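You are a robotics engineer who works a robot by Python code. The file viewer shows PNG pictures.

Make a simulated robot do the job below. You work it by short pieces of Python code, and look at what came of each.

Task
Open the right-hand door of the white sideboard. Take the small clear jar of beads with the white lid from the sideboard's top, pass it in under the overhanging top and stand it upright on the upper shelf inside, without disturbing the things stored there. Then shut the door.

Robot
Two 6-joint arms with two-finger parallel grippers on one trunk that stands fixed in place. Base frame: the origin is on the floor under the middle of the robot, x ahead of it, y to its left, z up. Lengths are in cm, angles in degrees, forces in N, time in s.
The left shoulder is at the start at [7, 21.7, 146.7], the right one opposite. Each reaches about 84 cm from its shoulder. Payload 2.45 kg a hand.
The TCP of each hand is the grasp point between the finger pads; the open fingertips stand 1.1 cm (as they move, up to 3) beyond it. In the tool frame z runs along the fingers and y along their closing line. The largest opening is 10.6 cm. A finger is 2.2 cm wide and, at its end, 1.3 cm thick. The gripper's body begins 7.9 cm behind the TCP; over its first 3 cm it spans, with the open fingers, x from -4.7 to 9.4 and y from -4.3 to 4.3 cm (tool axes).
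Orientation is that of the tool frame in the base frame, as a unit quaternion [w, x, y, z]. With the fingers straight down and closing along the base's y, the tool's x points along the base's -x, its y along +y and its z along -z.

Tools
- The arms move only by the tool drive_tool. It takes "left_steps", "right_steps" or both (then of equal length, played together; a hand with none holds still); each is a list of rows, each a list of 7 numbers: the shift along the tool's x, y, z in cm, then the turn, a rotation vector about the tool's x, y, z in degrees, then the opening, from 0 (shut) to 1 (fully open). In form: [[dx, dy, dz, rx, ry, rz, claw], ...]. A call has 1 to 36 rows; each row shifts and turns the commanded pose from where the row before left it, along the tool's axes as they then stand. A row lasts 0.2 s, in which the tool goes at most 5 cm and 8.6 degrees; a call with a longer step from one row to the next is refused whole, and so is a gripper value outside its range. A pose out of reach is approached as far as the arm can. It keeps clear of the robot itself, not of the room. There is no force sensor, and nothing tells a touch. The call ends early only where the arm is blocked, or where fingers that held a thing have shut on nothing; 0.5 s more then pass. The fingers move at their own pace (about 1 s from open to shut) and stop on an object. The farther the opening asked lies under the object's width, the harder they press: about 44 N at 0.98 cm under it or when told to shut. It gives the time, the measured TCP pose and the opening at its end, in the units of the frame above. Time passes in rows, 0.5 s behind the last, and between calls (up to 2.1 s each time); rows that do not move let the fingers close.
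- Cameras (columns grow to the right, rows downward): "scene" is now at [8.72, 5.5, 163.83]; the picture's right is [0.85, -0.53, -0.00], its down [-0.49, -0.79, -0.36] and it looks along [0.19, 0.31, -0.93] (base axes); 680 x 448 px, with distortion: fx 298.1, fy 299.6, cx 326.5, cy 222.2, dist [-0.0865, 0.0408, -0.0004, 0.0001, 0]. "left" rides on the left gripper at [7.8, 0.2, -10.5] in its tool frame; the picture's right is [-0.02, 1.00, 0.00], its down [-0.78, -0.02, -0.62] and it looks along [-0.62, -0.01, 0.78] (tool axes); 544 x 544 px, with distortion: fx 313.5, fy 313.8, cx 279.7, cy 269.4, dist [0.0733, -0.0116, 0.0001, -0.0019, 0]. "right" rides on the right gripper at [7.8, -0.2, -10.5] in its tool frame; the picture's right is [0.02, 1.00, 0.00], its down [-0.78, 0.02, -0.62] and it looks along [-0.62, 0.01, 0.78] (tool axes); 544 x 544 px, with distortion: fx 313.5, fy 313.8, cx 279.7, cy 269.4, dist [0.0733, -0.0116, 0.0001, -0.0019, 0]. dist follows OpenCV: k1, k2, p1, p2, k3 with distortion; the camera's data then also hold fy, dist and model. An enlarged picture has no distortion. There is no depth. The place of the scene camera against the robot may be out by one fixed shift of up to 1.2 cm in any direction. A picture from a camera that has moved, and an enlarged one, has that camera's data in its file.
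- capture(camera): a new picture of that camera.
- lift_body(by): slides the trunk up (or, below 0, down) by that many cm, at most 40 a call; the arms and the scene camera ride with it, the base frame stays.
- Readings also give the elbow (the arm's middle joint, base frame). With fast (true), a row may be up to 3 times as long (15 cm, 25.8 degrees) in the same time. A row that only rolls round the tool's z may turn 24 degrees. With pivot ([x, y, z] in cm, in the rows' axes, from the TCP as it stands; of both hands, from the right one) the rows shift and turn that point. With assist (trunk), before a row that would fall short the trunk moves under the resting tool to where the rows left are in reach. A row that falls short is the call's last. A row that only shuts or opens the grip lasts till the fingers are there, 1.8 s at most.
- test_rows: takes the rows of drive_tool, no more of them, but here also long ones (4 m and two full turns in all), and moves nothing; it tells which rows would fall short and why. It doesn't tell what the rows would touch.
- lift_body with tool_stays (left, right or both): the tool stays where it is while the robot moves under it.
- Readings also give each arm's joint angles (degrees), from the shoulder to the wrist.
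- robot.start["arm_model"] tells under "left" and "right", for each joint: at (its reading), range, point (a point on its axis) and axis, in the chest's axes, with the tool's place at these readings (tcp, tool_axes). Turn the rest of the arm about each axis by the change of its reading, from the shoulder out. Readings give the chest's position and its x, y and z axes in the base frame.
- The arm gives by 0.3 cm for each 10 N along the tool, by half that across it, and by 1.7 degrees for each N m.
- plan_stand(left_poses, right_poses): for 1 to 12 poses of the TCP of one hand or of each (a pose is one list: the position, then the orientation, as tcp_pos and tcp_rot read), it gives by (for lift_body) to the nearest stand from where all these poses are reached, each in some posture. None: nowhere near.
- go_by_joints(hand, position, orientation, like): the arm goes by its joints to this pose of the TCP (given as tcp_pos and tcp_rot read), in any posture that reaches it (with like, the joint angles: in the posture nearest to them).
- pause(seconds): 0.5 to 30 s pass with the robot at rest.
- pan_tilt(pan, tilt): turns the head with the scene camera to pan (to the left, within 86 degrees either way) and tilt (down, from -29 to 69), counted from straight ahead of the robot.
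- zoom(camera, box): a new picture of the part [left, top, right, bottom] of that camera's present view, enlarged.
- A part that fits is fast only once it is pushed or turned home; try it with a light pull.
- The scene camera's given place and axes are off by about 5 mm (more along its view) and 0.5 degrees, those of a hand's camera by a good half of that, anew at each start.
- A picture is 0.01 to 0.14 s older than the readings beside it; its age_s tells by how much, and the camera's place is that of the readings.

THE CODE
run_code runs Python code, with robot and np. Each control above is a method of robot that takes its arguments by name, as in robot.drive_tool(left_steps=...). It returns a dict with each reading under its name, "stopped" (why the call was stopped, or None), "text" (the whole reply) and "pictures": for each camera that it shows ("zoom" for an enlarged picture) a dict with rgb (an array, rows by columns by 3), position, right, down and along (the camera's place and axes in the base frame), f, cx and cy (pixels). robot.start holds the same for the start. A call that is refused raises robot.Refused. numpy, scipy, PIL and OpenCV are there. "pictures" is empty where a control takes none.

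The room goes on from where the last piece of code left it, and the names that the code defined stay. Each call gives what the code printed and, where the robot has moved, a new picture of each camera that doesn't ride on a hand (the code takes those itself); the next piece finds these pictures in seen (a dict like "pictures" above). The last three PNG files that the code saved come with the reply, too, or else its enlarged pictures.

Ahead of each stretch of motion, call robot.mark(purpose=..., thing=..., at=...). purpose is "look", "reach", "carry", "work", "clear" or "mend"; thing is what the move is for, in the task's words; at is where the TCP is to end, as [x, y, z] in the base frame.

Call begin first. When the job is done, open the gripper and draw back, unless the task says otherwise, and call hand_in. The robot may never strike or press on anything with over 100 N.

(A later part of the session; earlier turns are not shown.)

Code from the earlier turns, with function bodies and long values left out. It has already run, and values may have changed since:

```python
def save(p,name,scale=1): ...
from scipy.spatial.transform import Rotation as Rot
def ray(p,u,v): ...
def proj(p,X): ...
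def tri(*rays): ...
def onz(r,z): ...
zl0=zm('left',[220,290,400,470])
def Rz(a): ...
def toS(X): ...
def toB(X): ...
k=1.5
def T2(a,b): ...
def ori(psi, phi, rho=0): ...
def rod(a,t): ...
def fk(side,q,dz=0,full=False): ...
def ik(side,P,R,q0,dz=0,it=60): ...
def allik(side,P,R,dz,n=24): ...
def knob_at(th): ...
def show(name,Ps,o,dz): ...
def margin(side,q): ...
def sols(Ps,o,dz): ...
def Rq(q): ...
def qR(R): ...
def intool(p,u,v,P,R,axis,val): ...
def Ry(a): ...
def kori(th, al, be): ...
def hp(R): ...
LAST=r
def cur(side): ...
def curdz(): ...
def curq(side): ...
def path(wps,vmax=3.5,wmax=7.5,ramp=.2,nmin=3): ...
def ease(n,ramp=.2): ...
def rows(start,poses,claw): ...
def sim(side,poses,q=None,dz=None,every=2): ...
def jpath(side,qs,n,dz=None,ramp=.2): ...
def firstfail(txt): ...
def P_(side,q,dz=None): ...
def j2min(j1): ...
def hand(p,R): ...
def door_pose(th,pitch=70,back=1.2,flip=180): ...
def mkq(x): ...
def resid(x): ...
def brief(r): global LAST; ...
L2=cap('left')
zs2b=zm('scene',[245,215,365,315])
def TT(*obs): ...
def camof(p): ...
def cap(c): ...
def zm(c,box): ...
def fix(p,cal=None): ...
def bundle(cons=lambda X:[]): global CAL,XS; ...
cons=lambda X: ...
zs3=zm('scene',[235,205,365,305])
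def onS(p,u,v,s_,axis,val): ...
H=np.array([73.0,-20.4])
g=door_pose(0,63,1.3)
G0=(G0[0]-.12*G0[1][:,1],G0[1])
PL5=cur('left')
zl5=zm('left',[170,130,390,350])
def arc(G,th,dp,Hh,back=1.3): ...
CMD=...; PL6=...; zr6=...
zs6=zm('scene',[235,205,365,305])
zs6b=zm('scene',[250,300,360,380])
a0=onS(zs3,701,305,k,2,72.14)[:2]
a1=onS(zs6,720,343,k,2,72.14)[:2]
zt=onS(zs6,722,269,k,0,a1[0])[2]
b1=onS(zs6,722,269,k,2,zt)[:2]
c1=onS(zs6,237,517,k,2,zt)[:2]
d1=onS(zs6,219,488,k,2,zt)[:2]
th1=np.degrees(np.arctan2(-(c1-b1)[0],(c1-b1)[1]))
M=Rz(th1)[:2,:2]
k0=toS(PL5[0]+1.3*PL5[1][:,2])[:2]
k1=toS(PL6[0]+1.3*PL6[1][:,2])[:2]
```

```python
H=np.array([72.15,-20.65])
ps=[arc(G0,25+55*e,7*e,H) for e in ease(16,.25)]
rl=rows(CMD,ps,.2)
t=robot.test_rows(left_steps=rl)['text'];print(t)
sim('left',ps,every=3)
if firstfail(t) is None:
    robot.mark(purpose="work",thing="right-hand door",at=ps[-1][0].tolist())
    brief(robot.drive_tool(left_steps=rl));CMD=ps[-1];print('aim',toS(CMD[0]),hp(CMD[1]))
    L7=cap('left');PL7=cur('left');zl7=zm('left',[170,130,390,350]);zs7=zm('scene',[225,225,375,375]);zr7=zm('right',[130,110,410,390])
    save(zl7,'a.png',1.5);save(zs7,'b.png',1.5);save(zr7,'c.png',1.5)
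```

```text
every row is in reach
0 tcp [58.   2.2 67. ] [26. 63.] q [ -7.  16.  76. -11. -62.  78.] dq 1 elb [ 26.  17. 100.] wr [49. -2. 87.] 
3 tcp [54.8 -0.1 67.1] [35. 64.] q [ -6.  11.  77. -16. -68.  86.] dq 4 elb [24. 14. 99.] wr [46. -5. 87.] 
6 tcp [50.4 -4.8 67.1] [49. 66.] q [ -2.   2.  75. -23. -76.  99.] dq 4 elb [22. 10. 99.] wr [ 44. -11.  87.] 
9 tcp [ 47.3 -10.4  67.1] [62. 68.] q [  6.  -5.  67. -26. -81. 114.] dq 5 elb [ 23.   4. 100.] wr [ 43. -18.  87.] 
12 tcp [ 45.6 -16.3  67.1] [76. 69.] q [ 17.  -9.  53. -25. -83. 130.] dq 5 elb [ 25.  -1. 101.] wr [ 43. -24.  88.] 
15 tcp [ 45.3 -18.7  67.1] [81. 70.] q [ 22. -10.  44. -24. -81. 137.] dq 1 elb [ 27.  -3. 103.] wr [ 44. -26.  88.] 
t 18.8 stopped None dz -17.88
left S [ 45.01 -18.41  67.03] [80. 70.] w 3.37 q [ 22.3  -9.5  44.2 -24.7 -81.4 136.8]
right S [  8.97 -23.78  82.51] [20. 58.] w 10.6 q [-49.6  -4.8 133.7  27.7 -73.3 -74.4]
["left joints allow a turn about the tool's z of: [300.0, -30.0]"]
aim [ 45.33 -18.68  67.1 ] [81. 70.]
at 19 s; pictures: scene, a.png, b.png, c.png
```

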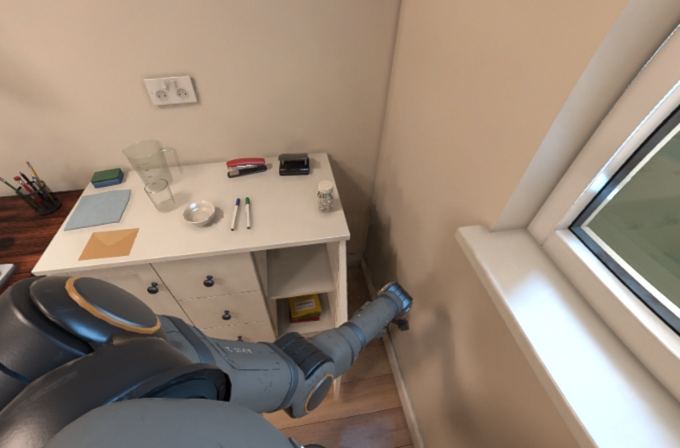

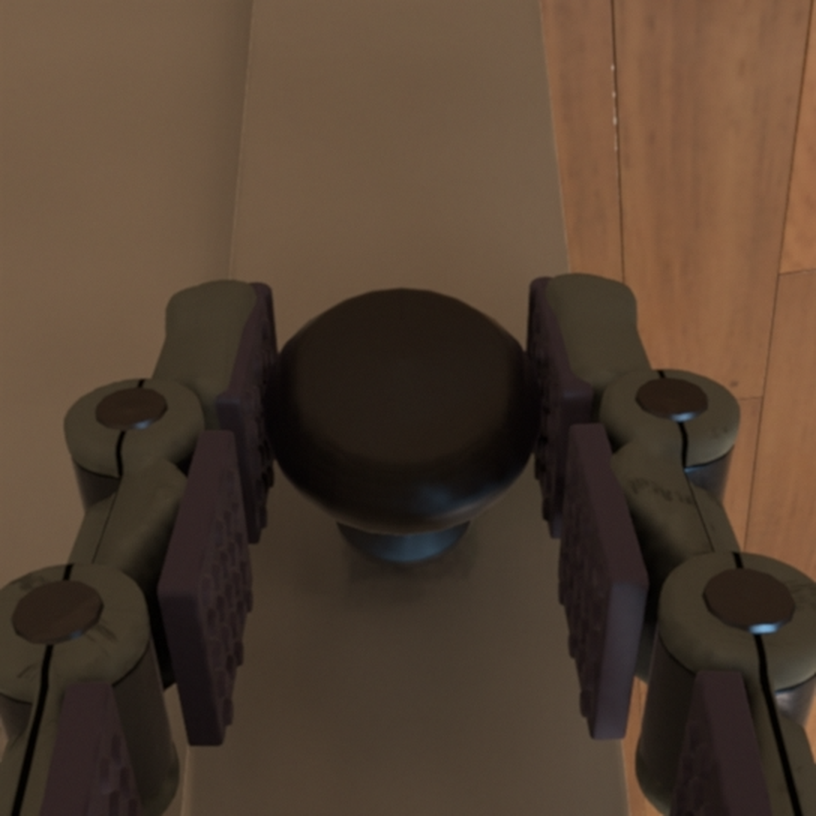

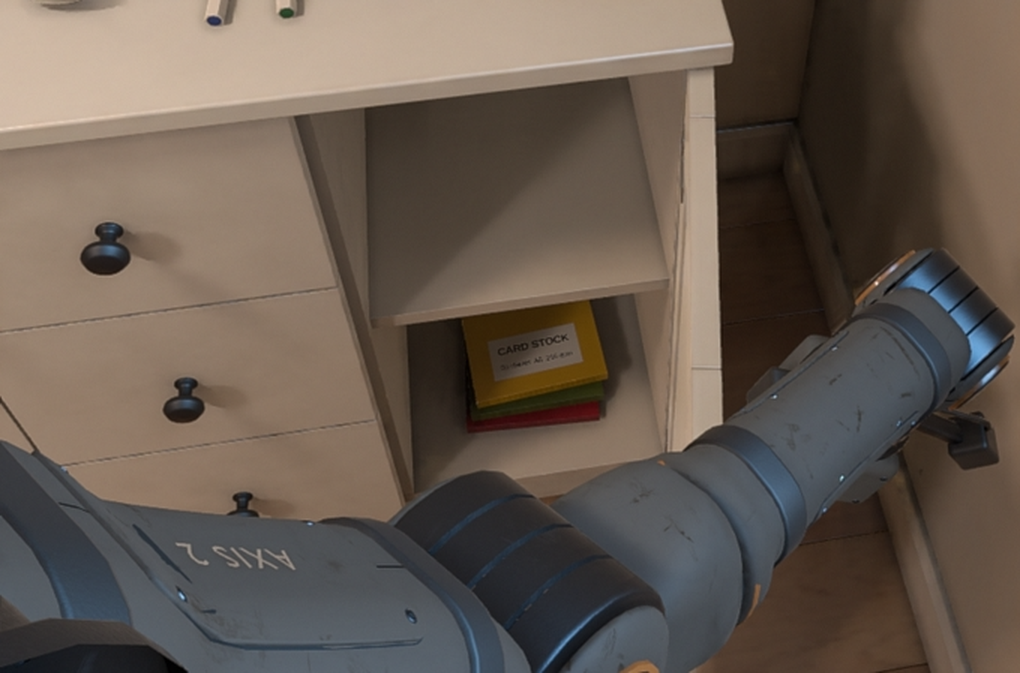

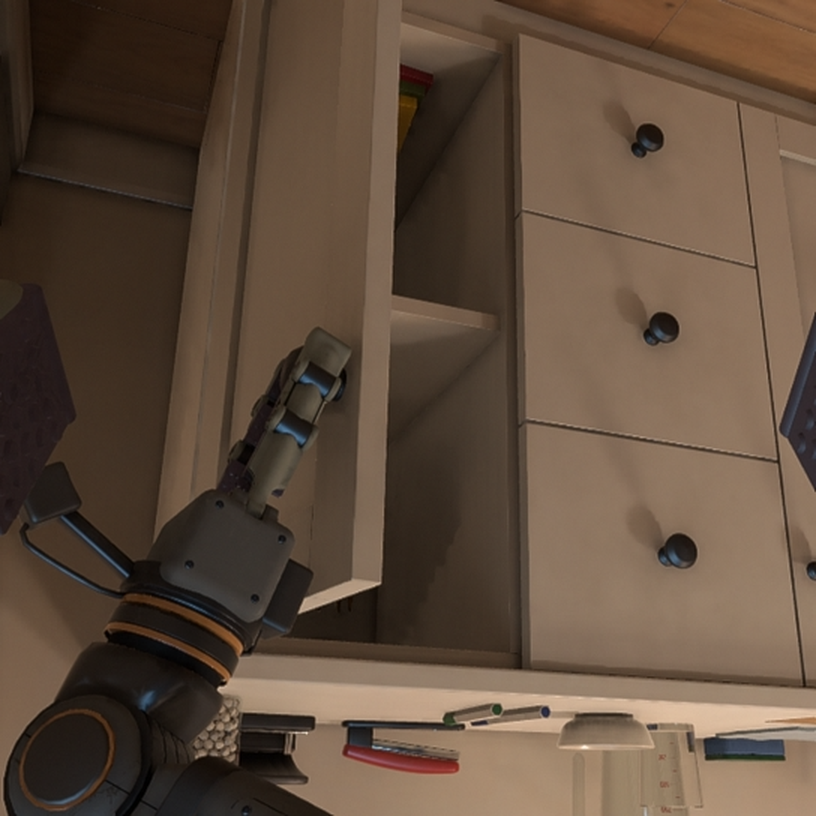

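```python
def TF(*obs):
    X,e=tri(*[ray(fix(p),u/s,v/s) for p,u,v,s in obs]);return toS(X),e
sh=TF((zs7,370,319,k),(zr7,498,332,k));print('shelf front left',sh)
ZS=sh[0][2]
print(onS(zs7,669,278,k,2,ZS),onS(zs7,366,108,k,2,ZS),onS(zs7,628,78,k,2,ZS),'rail',onS(zr7,515,653,k,0,74.2))
JAR=np.array([83.56,-16.03,84.7])
Rj=ori(-8,38,180);gj=(toB(JAR)-1.1*Rj[:,2],Rj)
pre=(gj[0]-8*Rj[:,2]+toB([-1.5,0,-1]),Rj)
p,R=cur('left')
wps=[(p,R),(toB([44.9,-19.6,73]),ori(78,73,180)),(toB([49,-19,84]),ori(55,72,180)),(toB([63,-15.5,90.5]),ori(15,52,180)),pre]
pl=path(wps,vmax=3.5,wmax=7.5,ramp=.15);q=sim('left',pl)
rl=[[0,0,0,0,0,0,.6]]+rows((p,R),pl,np.interp(np.arange(len(pl)),[5,len(pl)-4],[.6,.85]))
print(len(rl),robot.test_rows(left_steps=rl)['text'])
q=sim('left',[gj,(toB([62,-4,89]),ori(-8,38,180))],q,every=1)
for dz in(-48,-52): sim('left',[(toB([62,-4,89+dz+18]),ori(-8,38,180)),(toB([84,-6,ZS+5.5]),ori(-8,38,180))],q,dz,every=1)
```

```text
shelf front left (array([75.2 ,  8.17, 43.74]), [0.11, 0.11])
[ 75.29 -18.83  43.74] [99.45  8.29 43.74] [ 99.45 -18.73  43.74] rail [74.2   8.91 76.1 ]
0 tcp [ 44.9 -18.6  67.7] [80. 70.] q [ 20. -10.  48. -25. -83. 136.] dq 4 elb [ 26.  -3. 102.] wr [ 43. -26.  88.] 
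2 tcp [ 44.9 -19.6  72.6] [78. 73.] q [ 15. -12.  65. -25. -92. 129.] dq 10 elb [ 23.  -1. 101.] wr [ 43. -26.  93.] 
4 tcp [ 46.5 -19.6  79.3] [69. 74.] q [  13.  -13.   80.  -27. -100.  114.] dq 9 elb [ 22.  -1. 101.] wr [ 44. -25. 100.] 
6 tcp [ 49.2 -19.   84.2] [54. 72.] q [  14.  -12.   88.  -31. -104.   95.] dq 9 elb [ 23.  -1. 101.] wr [ 45. -24. 105.] 
8 tcp [ 52.8 -18.   87.2] [40. 67.] q [  15.  -11.   91.  -34. -103.   79.] dq 8 elb [ 24.  -1. 101.] wr [ 46. -23. 107.] 
10 tcp [ 57.7 -16.7  89.6] [27. 60.] q [ 15.  -6.  94. -35. -97.  65.] dq 6 elb [ 25.   1. 101.] wr [ 47. -22. 108.] 
12 tcp [ 63.2 -15.5  90.5] [15. 52.] q [ 14.   0.  94. -32. -87.  55.] dq 6 elb [ 27.   4. 101.] wr [ 50. -19. 108.] 
14 tcp [ 69.4 -15.   90.2] [ 2. 44.] q [ 13.   9.  90. -24. -71.  49.] dq 8 elb [ 30.   7. 101.] wr [ 53. -15. 105.] 
16 tcp [ 74.3 -15.   89.4] [-7. 39.] q [ 15.  15.  83. -19. -57.  44.] dq 6 elb [ 33.   9. 102.] wr [ 57. -13. 103.] 
17 tcp [ 75.  -15.   89.3] [-8. 38.] q [ 15.  16.  81. -18. -55.  44.] dq 2 elb [ 33.   9. 102.] wr [ 57. -13. 103.] 
19 left hand would fall short: row 3, 4, 5, 6, 7, 8, 9, 10 (row 3: the arm would meet the robot's body; short by 0.4 cm and 0.0 degrees; another posture of the arm reaches the last pose; with assist the robot looks for a place from which the rows are in reach)
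0 tcp [ 82.7 -15.9  85.4] [-8. 38.] q [ 33.  16.  48. -21. -38.  45.] dq 33 elb [ 39.   4. 106.] wr [ 65. -13.  99.] 
1 tcp [62. -4. 89.] [-8. 38.] q [-20.  29. 116. -16. -61.  60.] dq 69 elb [ 26.  25. 103.] wr [ 44.  -2. 102.] 
0 tcp [62. -4. 59.] [-8. 38.] q [-20.  29. 117. -16. -62.  60.] dq 0 elb [26. 25. 73.] wr [44. -2. 72.] 
1 tcp [84.  -6.  49.2] [-8. 38.] q [ 27.  24.  40. -13. -24.  44.] dq 76 elb [39.  8. 76.] wr [66. -4. 63.] 
0 tcp [62. -4. 55.] [-8. 38.] q [-20.  29. 117. -16. -62.  60.] dq 0 elb [26. 25. 69.] wr [44. -2. 68.] 
1 tcp [84.  -6.  49.2] [-8. 38.] q [ 22.  27.  54.  -6. -34.  40.] dq 63 elb [39. 11. 71.] wr [66. -4. 63.]
at 19 s; pictures: scene
```

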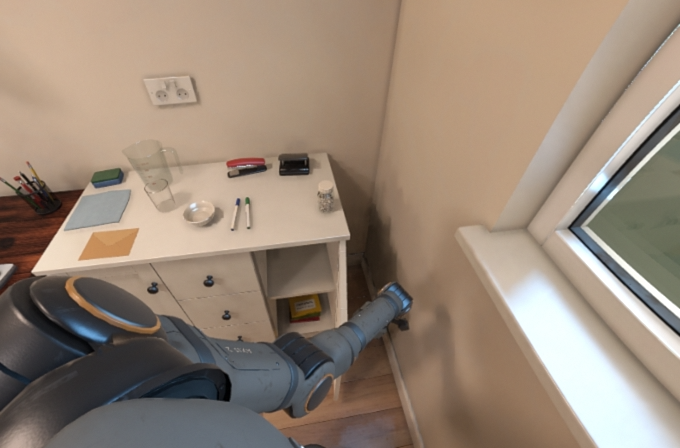

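```python
HP=np.array([(sx*1.2,sy*5.9,2.2) for sx in(1,-1) for sy in(1,-1)]+[(sx*1.4,sy*7,-3) for sx in(1,-1) for sy in(1,-1)]+[(9.4,2,-8),(9.4,-2,-8),(10.5,2,-12),(10.5,-2,-12),(-4.2,4.3,-8),(-4.2,-4.3,-8),(-5.7,3,-10.5),(-5.7,-3,-10.5),(-5.7,4.3,-14),(-5.7,-4.3,-14)])
def doorclear(p,R,th=80):
    h=hand(p,R);m=h[:,2]<78.7
    d=-((h[:,0]-72.35)*np.cos(np.radians(th))+(h[:,1]+20.6)*np.sin(np.radians(th)))
    return round(d[m].min(),1) if m.any() else None
def lean(a): return Rot.from_rotvec(toB([0,1,0])*np.radians(a)).as_matrix()
p,R=cur('left');KO=p+1.3*R[:,2]
wps=[(p,R),(toB([45.9,-19.6,72]),lean(5)@ori(79,72,180)),(toB([52,-20,81]),lean(5)@ori(60,73,180)),(toB([63,-16.5,88.5]),ori(20,56,180)),pre]
pl=path(wps,vmax=3.5,wmax=7.5,ramp=.15);q=sim('left',pl)
print([doorclear(*x) for x in [(p,R)]+pl]);print([np.round(x[1].T@(KO-x[0]),1) for x in pl[:5]])
rl=[[0,0,0,0,0,0,.7]]+rows((p,R),pl,np.interp(np.arange(len(pl)),[6,len(pl)-4],[.7,.85]))
print(len(rl),robot.test_rows(left_steps=rl)['text'])
```

```text
0 tcp [ 45.1 -18.6  67.7] [82. 70.] q [ 21. -10.  47. -24. -83. 136.] dq 3 elb [ 26.  -3. 103.] wr [ 43. -26.  88.] 
2 tcp [ 46.1 -19.7  72.6] [96. 73.] q [ 21.  -9.  58. -18. -94. 128.] dq 6 elb [ 26.  -2. 102.] wr [ 46. -26.  93.] 
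4 tcp [ 49.7 -20.2  78.4] [90. 75.] q [  22.   -7.   68.  -17. -101.  114.] dq 8 elb [ 28.  -2. 103.] wr [ 49. -26.  99.] 
6 tcp [ 53.5 -19.7  82.5] [65. 74.] q [  23.   -5.   74.  -20. -102.   97.] dq 8 elb [ 28.  -1. 103.] wr [ 50. -25. 104.] 
8 tcp [ 56.9 -18.6  85.7] [43. 69.] q [  22.   -4.   80.  -26. -101.   81.] dq 8 elb [ 28.  -1. 102.] wr [ 51. -24. 106.] 
10 tcp [ 60.5 -17.2  87.8] [28. 61.] q [ 19.  -2.  85. -30. -95.  68.] dq 6 elb [ 28.   1. 102.] wr [ 51. -22. 107.] 
12 tcp [ 64.8 -16.1  88.7] [15. 53.] q [ 16.   2.  88. -30. -84.  58.] dq 6 elb [ 29.   3. 101.] wr [ 52. -19. 106.] 
14 tcp [ 70.1 -15.4  89.2] [ 2. 45.] q [ 15.   9.  87. -24. -70.  50.] dq 8 elb [ 31.   6. 101.] wr [ 54. -16. 105.] 
16 tcp [ 74.4 -15.1  89.3] [-7. 39.] q [ 15.  15.  82. -19. -57.  44.] dq 5 elb [ 33.   9. 102.] wr [ 57. -13. 103.] 
17 tcp [ 75.  -15.   89.3] [-8. 38.] q [ 15.  16.  81. -18. -55.  44.] dq 2 elb [ 33.   9. 102.] wr [ 57. -13. 103.] 
[np.float64(0.7), np.float64(0.8), np.float64(1.3), np.float64(1.8), np.float64(1.5), np.float64(0.6), np.float64(3.3), None, None, None, None, None, None, None, None, None, None, None, None]
[array([0.1, 0.1, 1.9]), array([0.3, 0.3, 3.9]), array([0.5, 0.7, 7. ]), array([ 1.3,  1.9, 10.1]), array([ 2.9,  3.8, 12.8])]
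19 every row is in reach
at 19 s; pictures: scene
```

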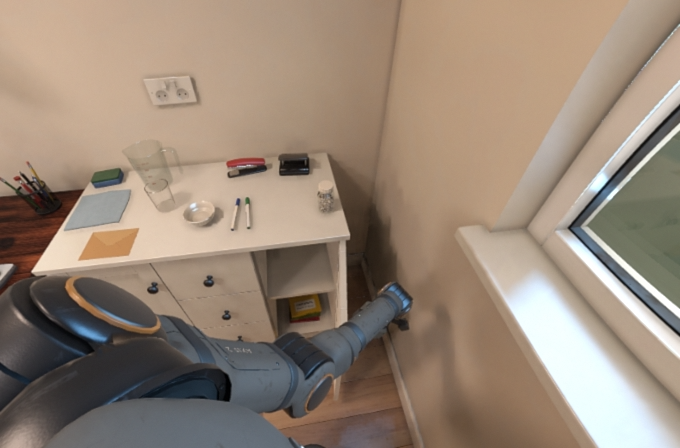

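```python
wps=[(p,R),(toB([45.9,-20,72]),lean(5)@ori(79,72,180)),(toB([51.5,-21,82]),lean(5)@ori(64,73,180)),(toB([63,-17,88.7]),ori(20,56,180)),pre]
pl=path(wps,vmax=3.5,wmax=7.5,ramp=.15)
print([doorclear(*x) for x in pl[:8]])
rl=[[0,0,0,0,0,0,.65]]+rows((p,R),pl,np.interp(np.arange(len(pl)),[6,len(pl)-4],[.65,.85]))
t=robot.test_rows(left_steps=rl)['text'];print(t)
if firstfail(t) is None:
    robot.mark(purpose="clear",thing="knob of the right-hand door",at=p.tolist())
    brief(robot.drive_tool(left_steps=rl[:1]))
    robot.mark(purpose="reach",thing="small clear jar of beads",at=pre[0].tolist())
    brief(robot.drive_tool(left_steps=rl[1:]));print('aim',toS(pre[0]))
    L8=cap('left');PL8=cur('left');zl8=zm('left',[170,130,390,350]);zs8=zm('scene',[225,150,400,400]);zr8=zm('right',[130,250,290,410])
    save(L8,'a.png',1.5);save(zs8,'b.png',1.5);save(zr8,'c.png',1.5)
```

```text
[np.float64(0.9), np.float64(1.5), np.float64(2.1), np.float64(2.3), np.float64(1.9), np.float64(6.1), None, None]
every row is in reach
t 20.2 stopped None dz -17.88
left S [ 45.25 -18.46  67.1 ] [80. 70.] w 6.89 q [ 22.2  -9.2  44.6 -24.  -81.3 136.4]
right S [  8.98 -23.76  82.49] [19. 58.] w 10.6 q [-49.4  -4.8 133.7  27.6 -73.5 -74.4]
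["left joints allow a turn about the tool's z of: [300.0, -30.0]"]
t 25.2 stopped None dz -17.79
left S [ 75.28 -15.1   89.19] [-9. 38.] w 9.07 q [ 16.1  16.3  79.6 -16.5 -54.   43.2]
right S [  8.96 -23.68  82.61] [19. 58.] w 10.6 q [-49.4  -4.8 133.7  27.6 -73.5 -74.4]
["left joints allow a turn about the tool's z of: [210.0, -130.0]"]
aim [ 74.96 -15.03  89.3 ]
at 25 s; pictures: scene, a.png, b.png, c.png
```

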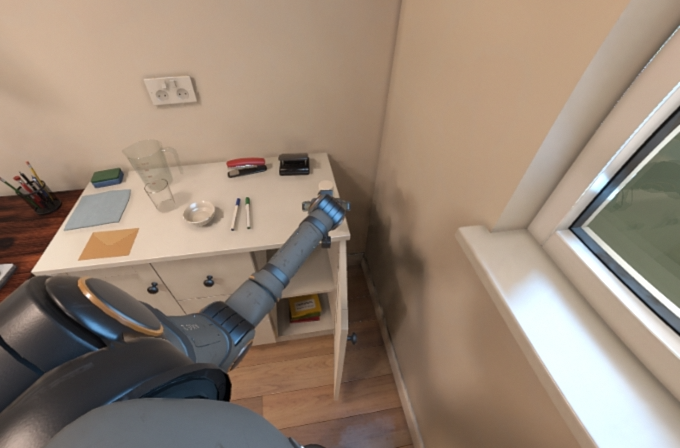

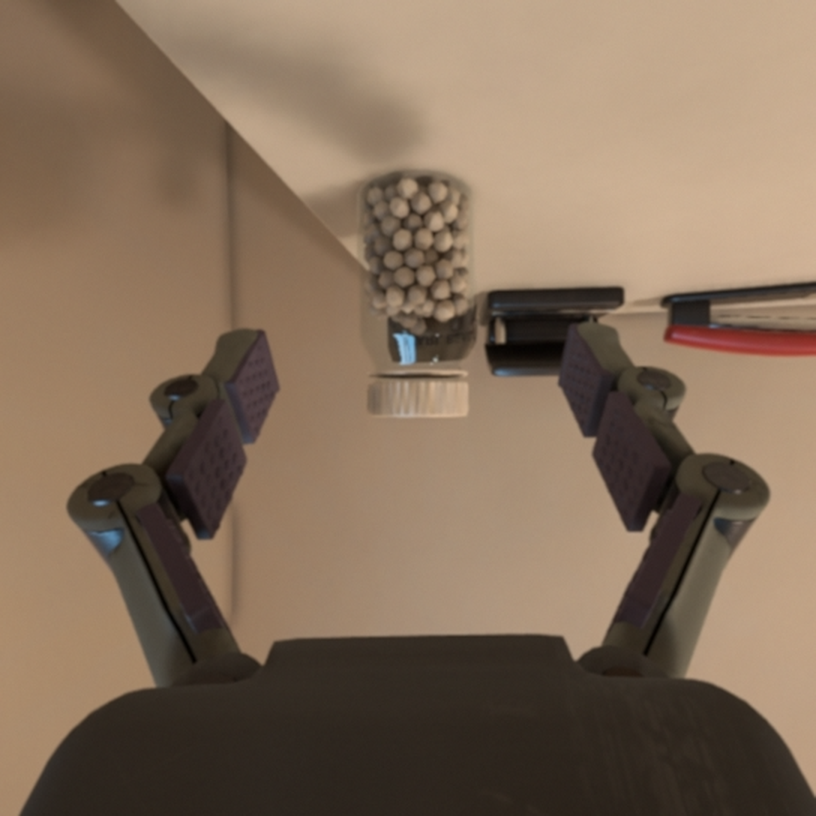

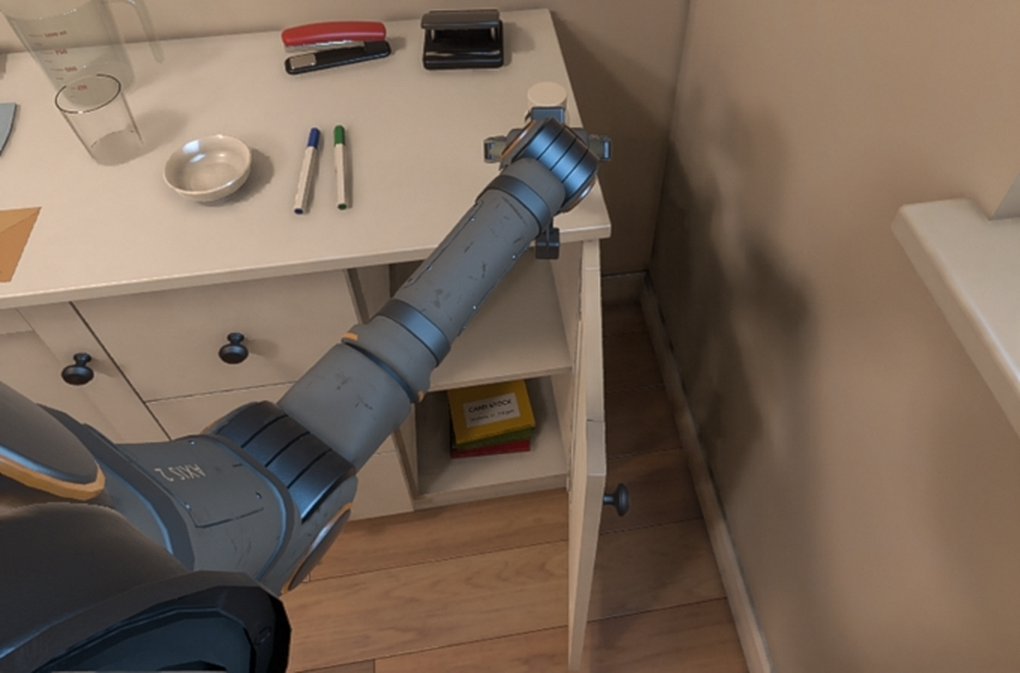

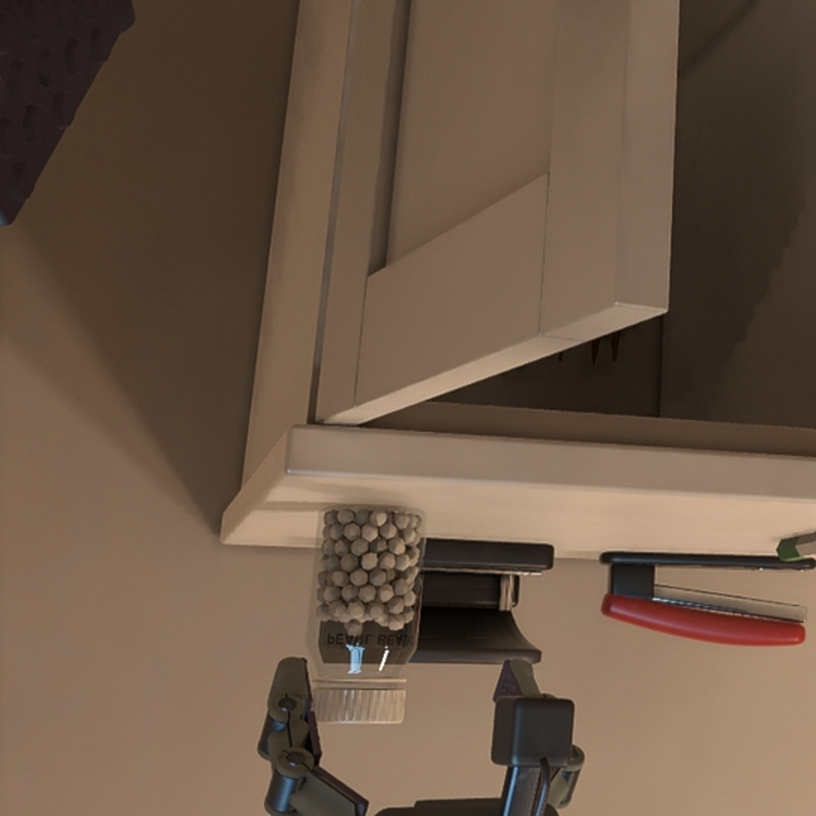

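```python
print('lid pred',proj(fix(L8),toB(XS['lid']))*1.5,'width',np.linalg.norm(onS(L8,359,260,k,0,83.2)-onS(L8,475,260,k,0,83.9)),'base front',onS(L8,416,171,k,2,79.95))
print(TF((L8,418,413,k),(zs2b,653,69,k),(zl0,313,369,1),(L2,96,547,k)))
pl=path([cur('left'),gj],vmax=1.8,ramp=.3)
rl=rows(cur('left'),pl,.85)
robot.mark(purpose="reach",thing="small clear jar of beads",at=gj[0].tolist())
brief(robot.drive_tool(left_steps=rl));print('aim',toS(gj[0]))
L9=cap('left');PL9=cur('left');zr9=zm('right',[150,300,270,420])
save(L9,'a.png',1.5);save(zr9,'b.png',1.5)
```

```text
lid pred [[423.09 413.88]] width 5.273002217347519 base front [ 82.   -16.04  79.95]
(array([ 83.75, -16.16,  90.06]), [0.13, 0.09, 0.11, 0.05])
t 27.1 stopped None dz -17.79
left S [ 82.77 -15.94  85.6 ] [-8. 38.] w 9.07 q [ 33.5  16.3  46.7 -20.8 -37.6  45.4]
right S [  8.96 -23.68  82.61] [20. 58.] w 10.6 q [-49.5  -4.8 133.7  27.6 -73.4 -74.4]
["left joints allow a turn about the tool's z of: [210.0, -120.0]"]
aim [ 82.7  -15.91  85.38]
at 27 s; pictures: scene, a.png, b.png
```

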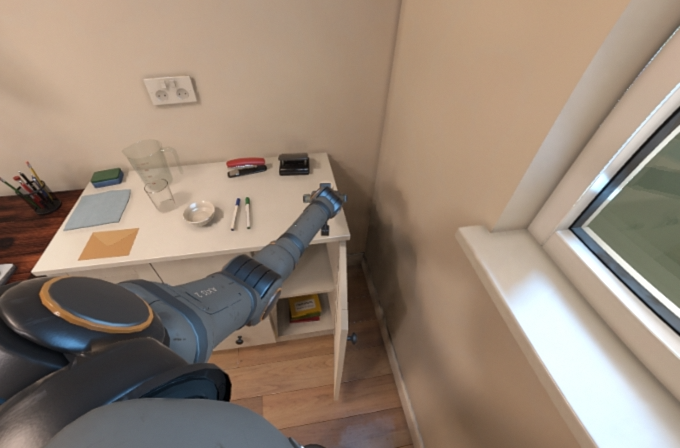

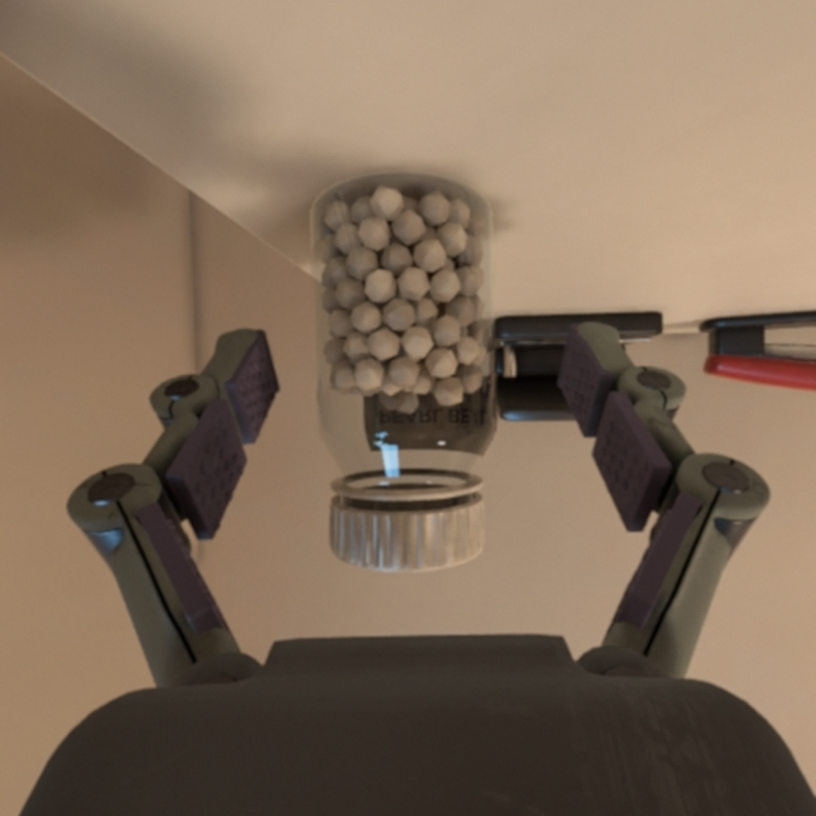

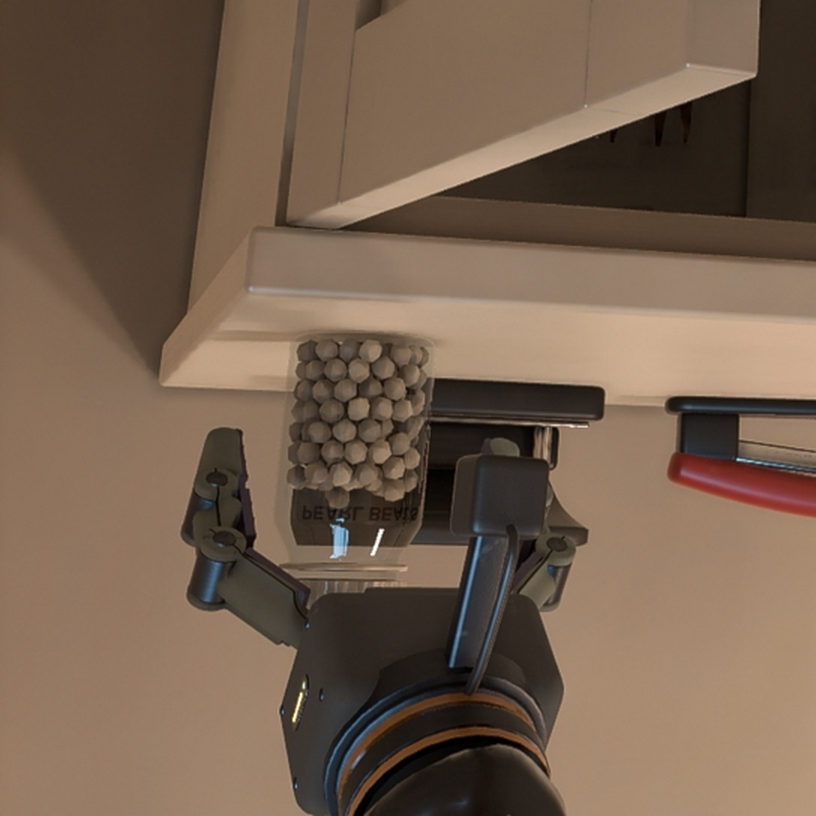

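```python
robot.mark(purpose="reach",thing="small clear jar of beads",at=(gj[0]-.35*gj[1][:,1]).tolist())
brief(robot.drive_tool(left_steps=[[0,-.35,0,0,0,0,.7],[0,0,0,0,0,0,.41]]))
L10=cap('left');PL10=cur('left');save(L10,'a.png',1.5)
HG=PL10[0][2]-79.95;print('tcp over base',HG)
p,R=cur('left')
wps=[(p,R),(p+toB([-1.5,.4,3]),R),(toB([72,-9,89.5]),R),(toB([62,-3.5,86]),R)]
pl=path(wps,vmax=2.8,ramp=.25);sim('left',pl)
rl=rows((p,R),pl,.41);print(robot.test_rows(left_steps=rl)['text'])
```

```text
t 28.3 stopped None dz -17.78
left S [ 82.8  -16.24  85.39] [-8. 38.] w 5.33 q [ 33.9  15.9  46.  -21.9 -37.2  46. ]
right S [  8.95 -23.67  82.61] [19. 58.] w 10.6 q [-49.5  -4.8 133.7  27.6 -73.4 -74.4]
["left joints allow a turn about the tool's z of: [210.0, -120.0]"]
tcp over base 5.439999999999998
0 tcp [ 82.7 -16.2  85.8] [-8. 38.] q [ 33.  16.  48. -21. -38.  46.] dq 2 elb [ 39.   3. 106.] wr [ 65. -14.  99.] 
2 tcp [ 80.9 -15.7  88.5] [-8. 38.] q [ 27.  17.  62. -17. -46.  43.] dq 9 elb [ 37.   6. 105.] wr [ 63. -13. 102.] 
4 tcp [ 76.5 -12.4  89.3] [-8. 38.] q [ 14.  20.  81. -14. -53.  44.] dq 8 elb [ 34.  11. 102.] wr [ 59. -10. 103.] 
6 tcp [72.1 -9.1 89.5] [-8. 38.] q [  2.  24.  95. -12. -57.  48.] dq 7 elb [ 32.  16. 102.] wr [ 55.  -7. 103.] 
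8 tcp [67.4 -6.2 88.6] [-8. 38.] q [ -9.  27. 105. -14. -59.  54.] dq 5 elb [ 29.  21. 102.] wr [ 50.  -4. 102.] 
10 tcp [63.4 -4.1 86.8] [-8. 38.] q [-18.  27. 110. -18. -57.  59.] dq 4 elb [ 26.  24. 103.] wr [ 46.  -2. 100.] 
12 tcp [62.  -3.5 86. ] [-8. 38.] q [-21.  26. 111. -20. -56.  61.] dq 1 elb [ 25.  24. 103.] wr [44. -1. 99.] 
every row is in reach
at 28 s; pictures: scene, a.png
```

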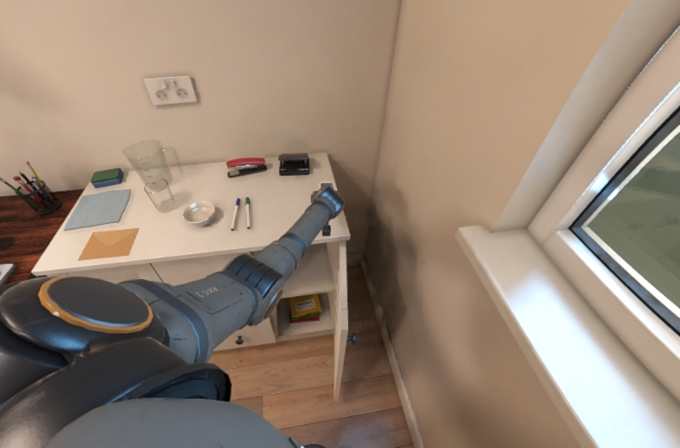

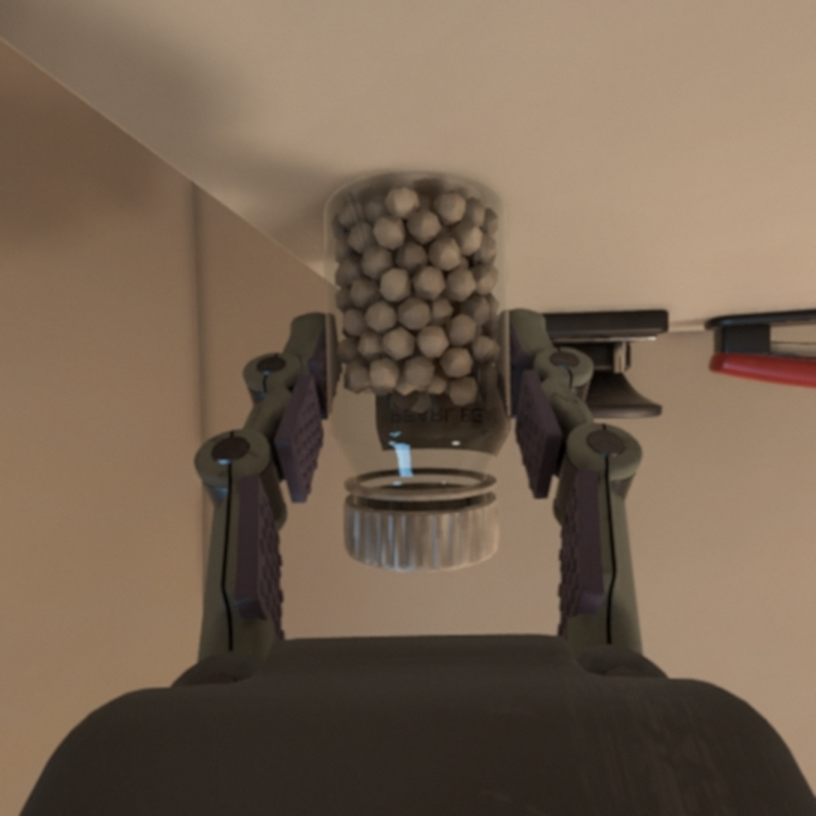

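```python
robot.mark(purpose="carry",thing="small clear jar of beads",at=pl[-1][0].tolist())
brief(robot.drive_tool(left_steps=rl))
L11=cap('left');PL11=cur('left')
if LAST['stopped'] is None and LAST['left_gripper_width']>5 and np.linalg.norm(cur('left')[0]-pl[-1][0])<1:
    robot.mark(purpose="carry",thing="small clear jar of beads",at=(pl[-1][0]-[0,0,33]).tolist())
    brief(robot.lift_body(by=-33))
L12=cap('left');PL12=cur('left');S12=cap('scene');R12=cap('right');zs12=zm('scene',[190,110,390,310])
save(L12,'a.png',1.5);save(zs12,'b.png',1.5);save(R12,'c.png',1.5)
```

```text
t 31.3 stopped None dz -17.94
left S [61.92 -3.43 86.06] [-8. 38.] w 5.33 q [-20.4  26.6 111.5 -18.8 -56.4  60.9]
right S [  8.94 -23.65  82.62] [20. 58.] w 10.6 q [-49.3  -4.8 133.6  27.5 -73.5 -74.3]
["left joints allow a turn about the tool's z of: [230.0, -110.0]"]
t 36.0 stopped None dz -50.91
left S [61.9  -3.45 53.19] [-8. 38.] w 5.33 q [-20.2  26.4 111.3 -18.9 -56.3  60.8]
right S [  9.03 -23.84  49.6 ] [20. 58.] w 10.6 q [-49.3  -4.9 133.6  27.5 -73.5 -74.4]
at 36 s; pictures: scene, a.png, b.png, c.png
```

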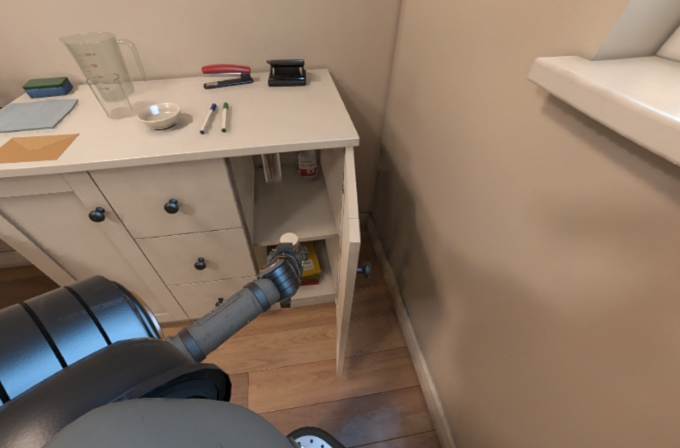

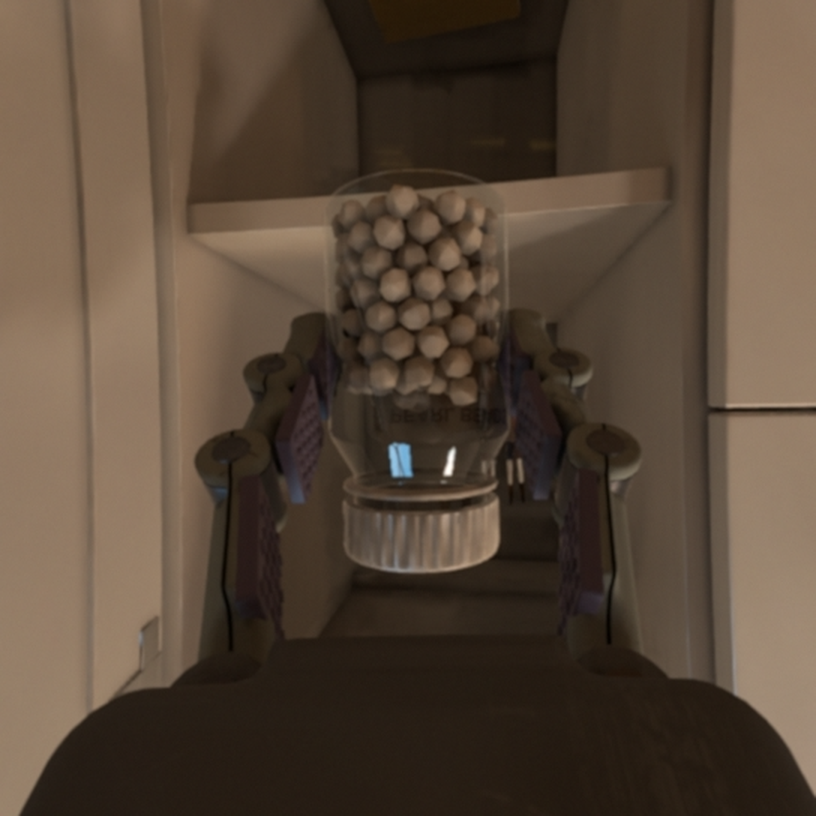

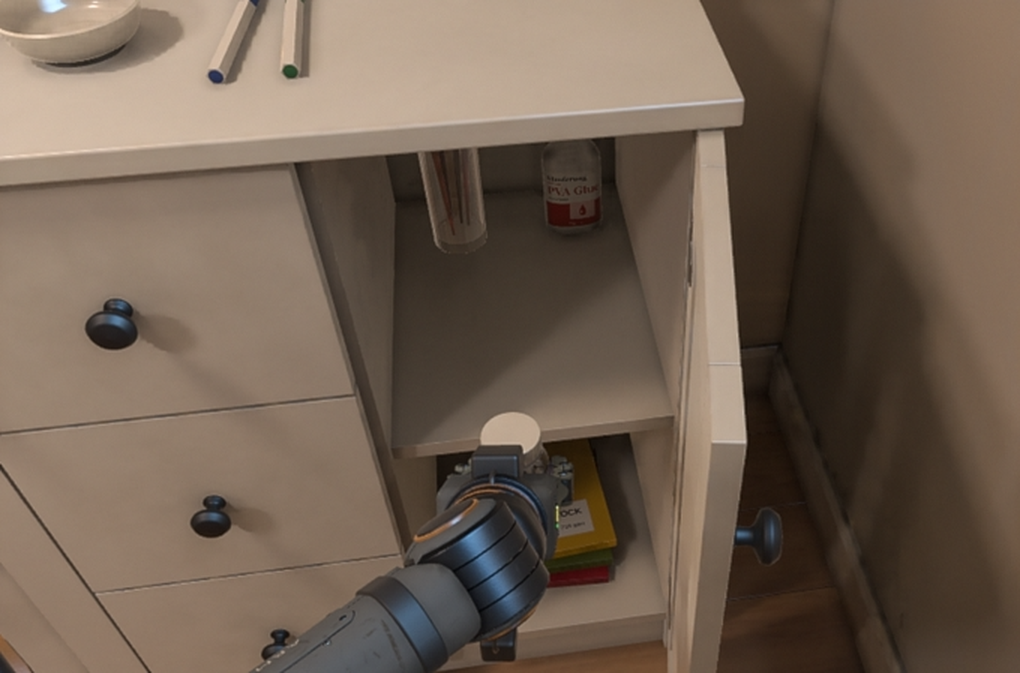

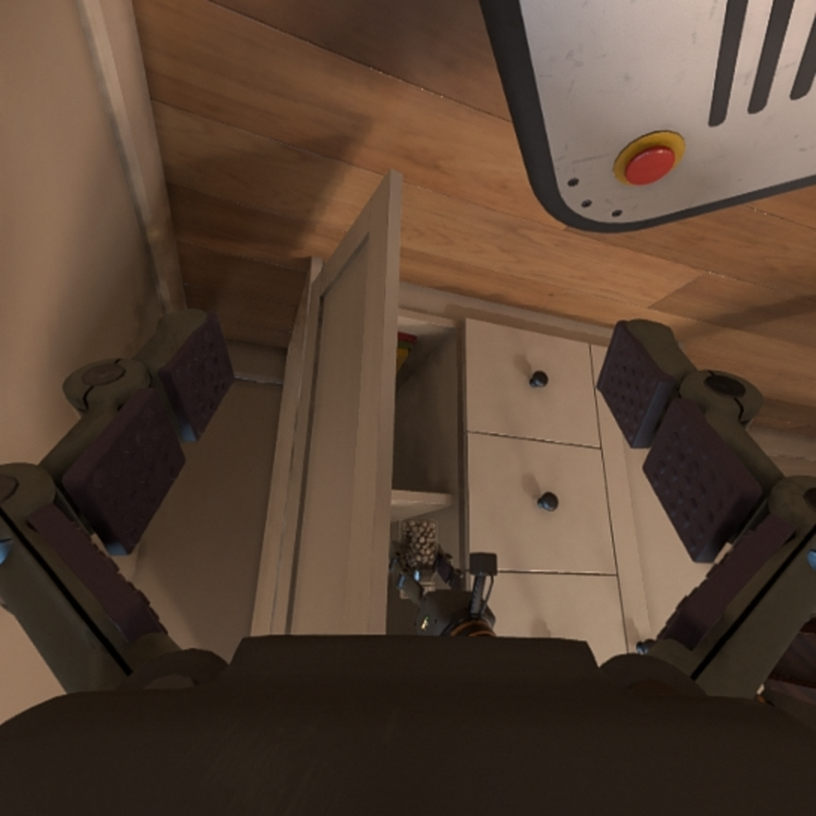

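```python
zr12=zm('right',[240,300,340,400]);save(zr12,'a.png',1.5)
print(TF((zs7,370,319,k),(zr7,498,332,k),(L12,672,201,k),(zs12,393,448,k)))
print(TF((zs7,669,278,k),(L12,188,234,k),(zs12,674,416,k)))
print(onS(L12,672,201,k,0,75.2),onS(L12,188,234,k,0,75.2))
print('brush glass',onS(zs12,462,253,k,2,ZS),'glue',onS(zs12,574,236,k,2,ZS))
```

```text
(array([75.23,  8.19, 43.66]), [0.09, 0.14, 0.05, 0.04])
(array([ 75.35, -18.82,  43.64]), [0.02, 0.04, 0.03])
[75.2   8.22 43.62] [ 75.2  -18.68  43.71]
brush glass [103.54   0.8   43.74] glue [104.84 -12.28  43.74]
at 36 s; pictures: a.png
```

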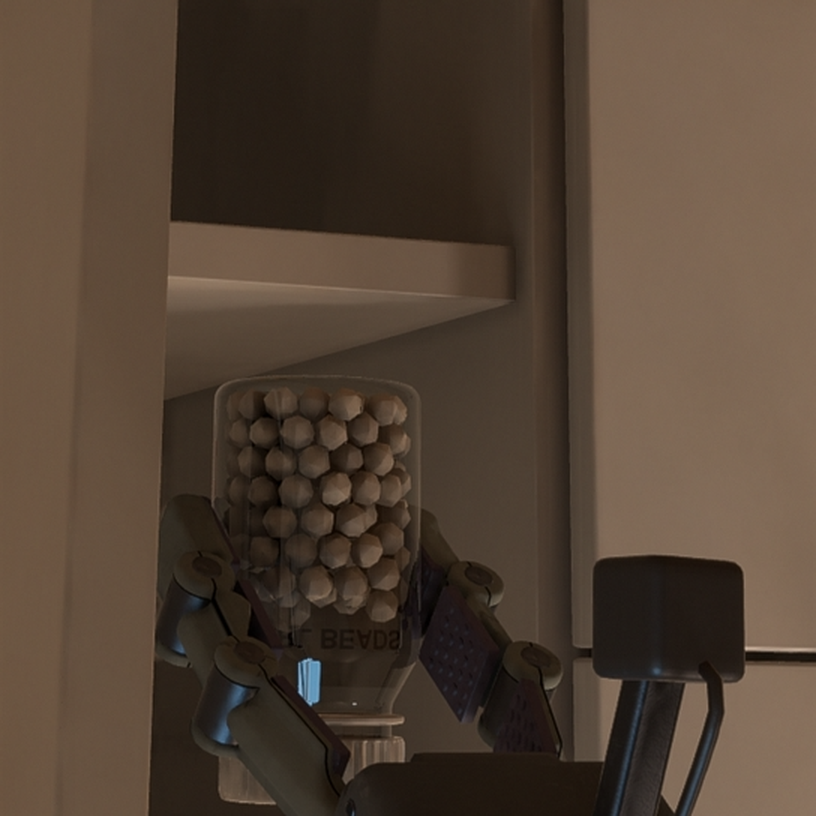

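```python
ZS=43.66;Rg=PL10[1]
tgt=(toB([84.6,-5.4,ZS+HG+.5]),Rg)
pl=path([cur('left'),(toB([76,-4.7,52.3]),Rg),(toB([83.3,-5.3,51.3]),Rg),tgt],vmax=2.3,ramp=.3);sim('left',pl,every=4)
rl=rows(cur('left'),pl,.41);t=robot.test_rows(left_steps=rl)['text'];print(t)
if firstfail(t) is None:
    robot.mark(purpose="carry",thing="small clear jar of beads",at=tgt[0].tolist())
    brief(robot.drive_tool(left_steps=rl));print('aim',toS(tgt[0]))
    L13=cap('left');PL13=cur('left');zr13=zm('right',[240,310,320,390])
    save(L13,'a.png',1.5);save(zr13,'b.png',1.5)
    print(np.degrees(Rot.from_matrix(PL13[1]@Rg.T).as_rotvec()))
```

```text
0 tcp [62.2 -3.5 53.2] [-8. 38.] q [-21.  27. 112. -19. -56.  61.] dq 0 elb [25. 24. 70.] wr [45. -1. 67.] 
4 tcp [68.1 -4.  52.9] [-8. 38.] q [-11.  30. 101. -13. -53.  58.] dq 4 elb [29. 22. 70.] wr [51. -2. 66.] 
8 tcp [77.1 -4.8 52.2] [-8. 38.] q [  5.  30.  80.  -7. -45.  49.] dq 6 elb [34. 17. 70.] wr [60. -2. 66.] 
12 tcp [84.1 -5.4 50.5] [-8. 38.] q [ 22.  27.  55.  -6. -33.  41.] dq 6 elb [39. 11. 72.] wr [67. -3. 64.] 
14 tcp [84.6 -5.4 49.6] [-8. 38.] q [ 24.  27.  50.  -7. -31.  41.] dq 1 elb [39. 10. 73.] wr [67. -3. 63.] 
every row is in reach
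t 39.4 stopped None dz -50.85
left S [84.55 -5.45 49.41] [-8. 38.] w 5.33 q [ 25.   26.5  47.9  -7.2 -29.8  40.4]
right S [  8.99 -23.8   49.57] [20. 58.] w 10.6 q [-49.5  -4.8 133.6  27.6 -73.3 -74.4]
["left joints allow a turn about the tool's z of: [210.0, -130.0]"]
aim [84.6 -5.4 49.6]
[-0.1  -0.03 -0.05]
at 39 s; pictures: scene, a.png, b.png
```

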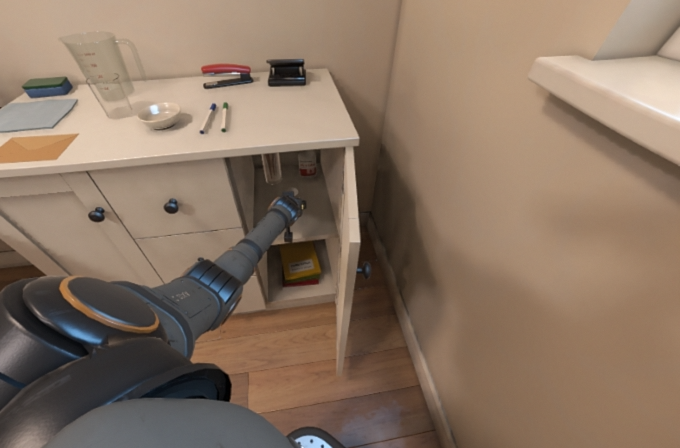

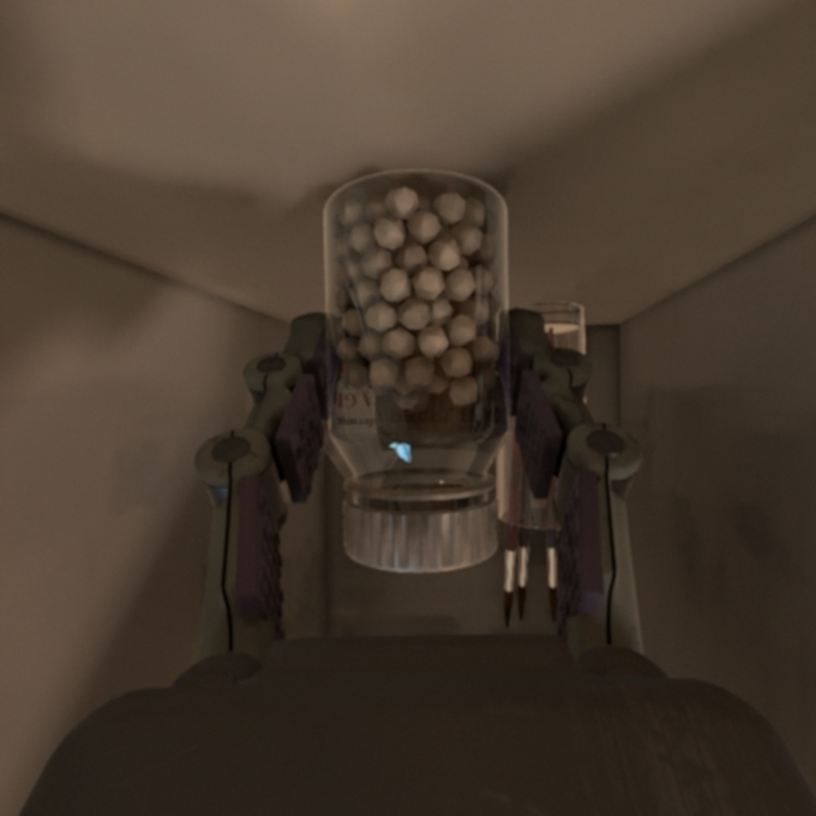

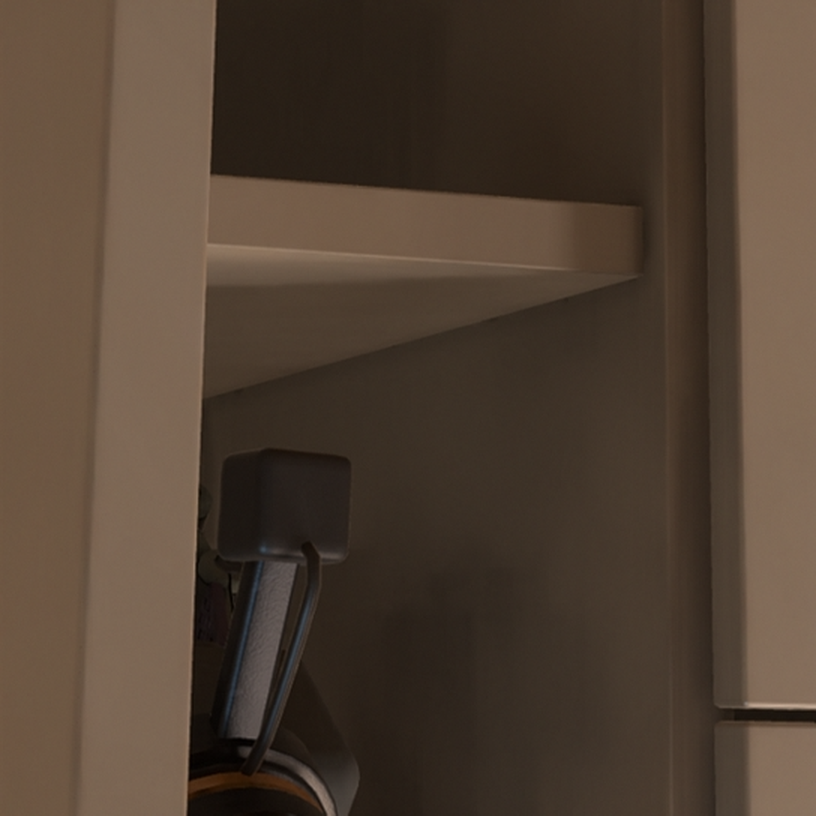

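```python
p,R=cur('left')
robot.mark(purpose="carry",thing="small clear jar of beads",at=(p-[0,0,.45]).tolist())
brief(robot.drive_tool(left_steps=rows((p,R),[(p-[0,0,.28],R),(p-[0,0,.45],R)],.41)))
L14=cap('left');save(L14,'a.png',1.5)
if cur('left')[0][2]<49.3:
    robot.mark(purpose="clear",thing="small clear jar of beads",at=cur('left')[0].tolist())
    brief(robot.drive_tool(left_steps=[[0,0,0,0,0,0,.78]]))
    L15=cap('left');save(L15,'b.png',1.5)
```

```text
t 40.2 stopped None dz -50.86
left S [84.53 -5.44 49.06] [-8. 38.] w 5.33 q [ 25.5  26.2  46.5  -7.8 -29.   40.7]
right S [  9.01 -23.82  49.56] [20. 58.] w 10.6 q [-49.5  -4.8 133.6  27.6 -73.3 -74.4]
["left joints allow a turn about the tool's z of: [210.0, -130.0]"]
t 40.9 stopped None dz -50.85
left S [84.73 -5.47 49.05] [-8. 38.] w 8.24 q [ 25.8  26.2  46.2  -7.5 -28.9  40.4]
right S [  8.99 -23.81  49.56] [20. 58.] w 10.6 q [-49.5  -4.8 133.6  27.6 -73.3 -74.5]
["left joints allow a turn about the tool's z of: [210.0, -130.0]"]
at 41 s; pictures: scene, a.png, b.png
```

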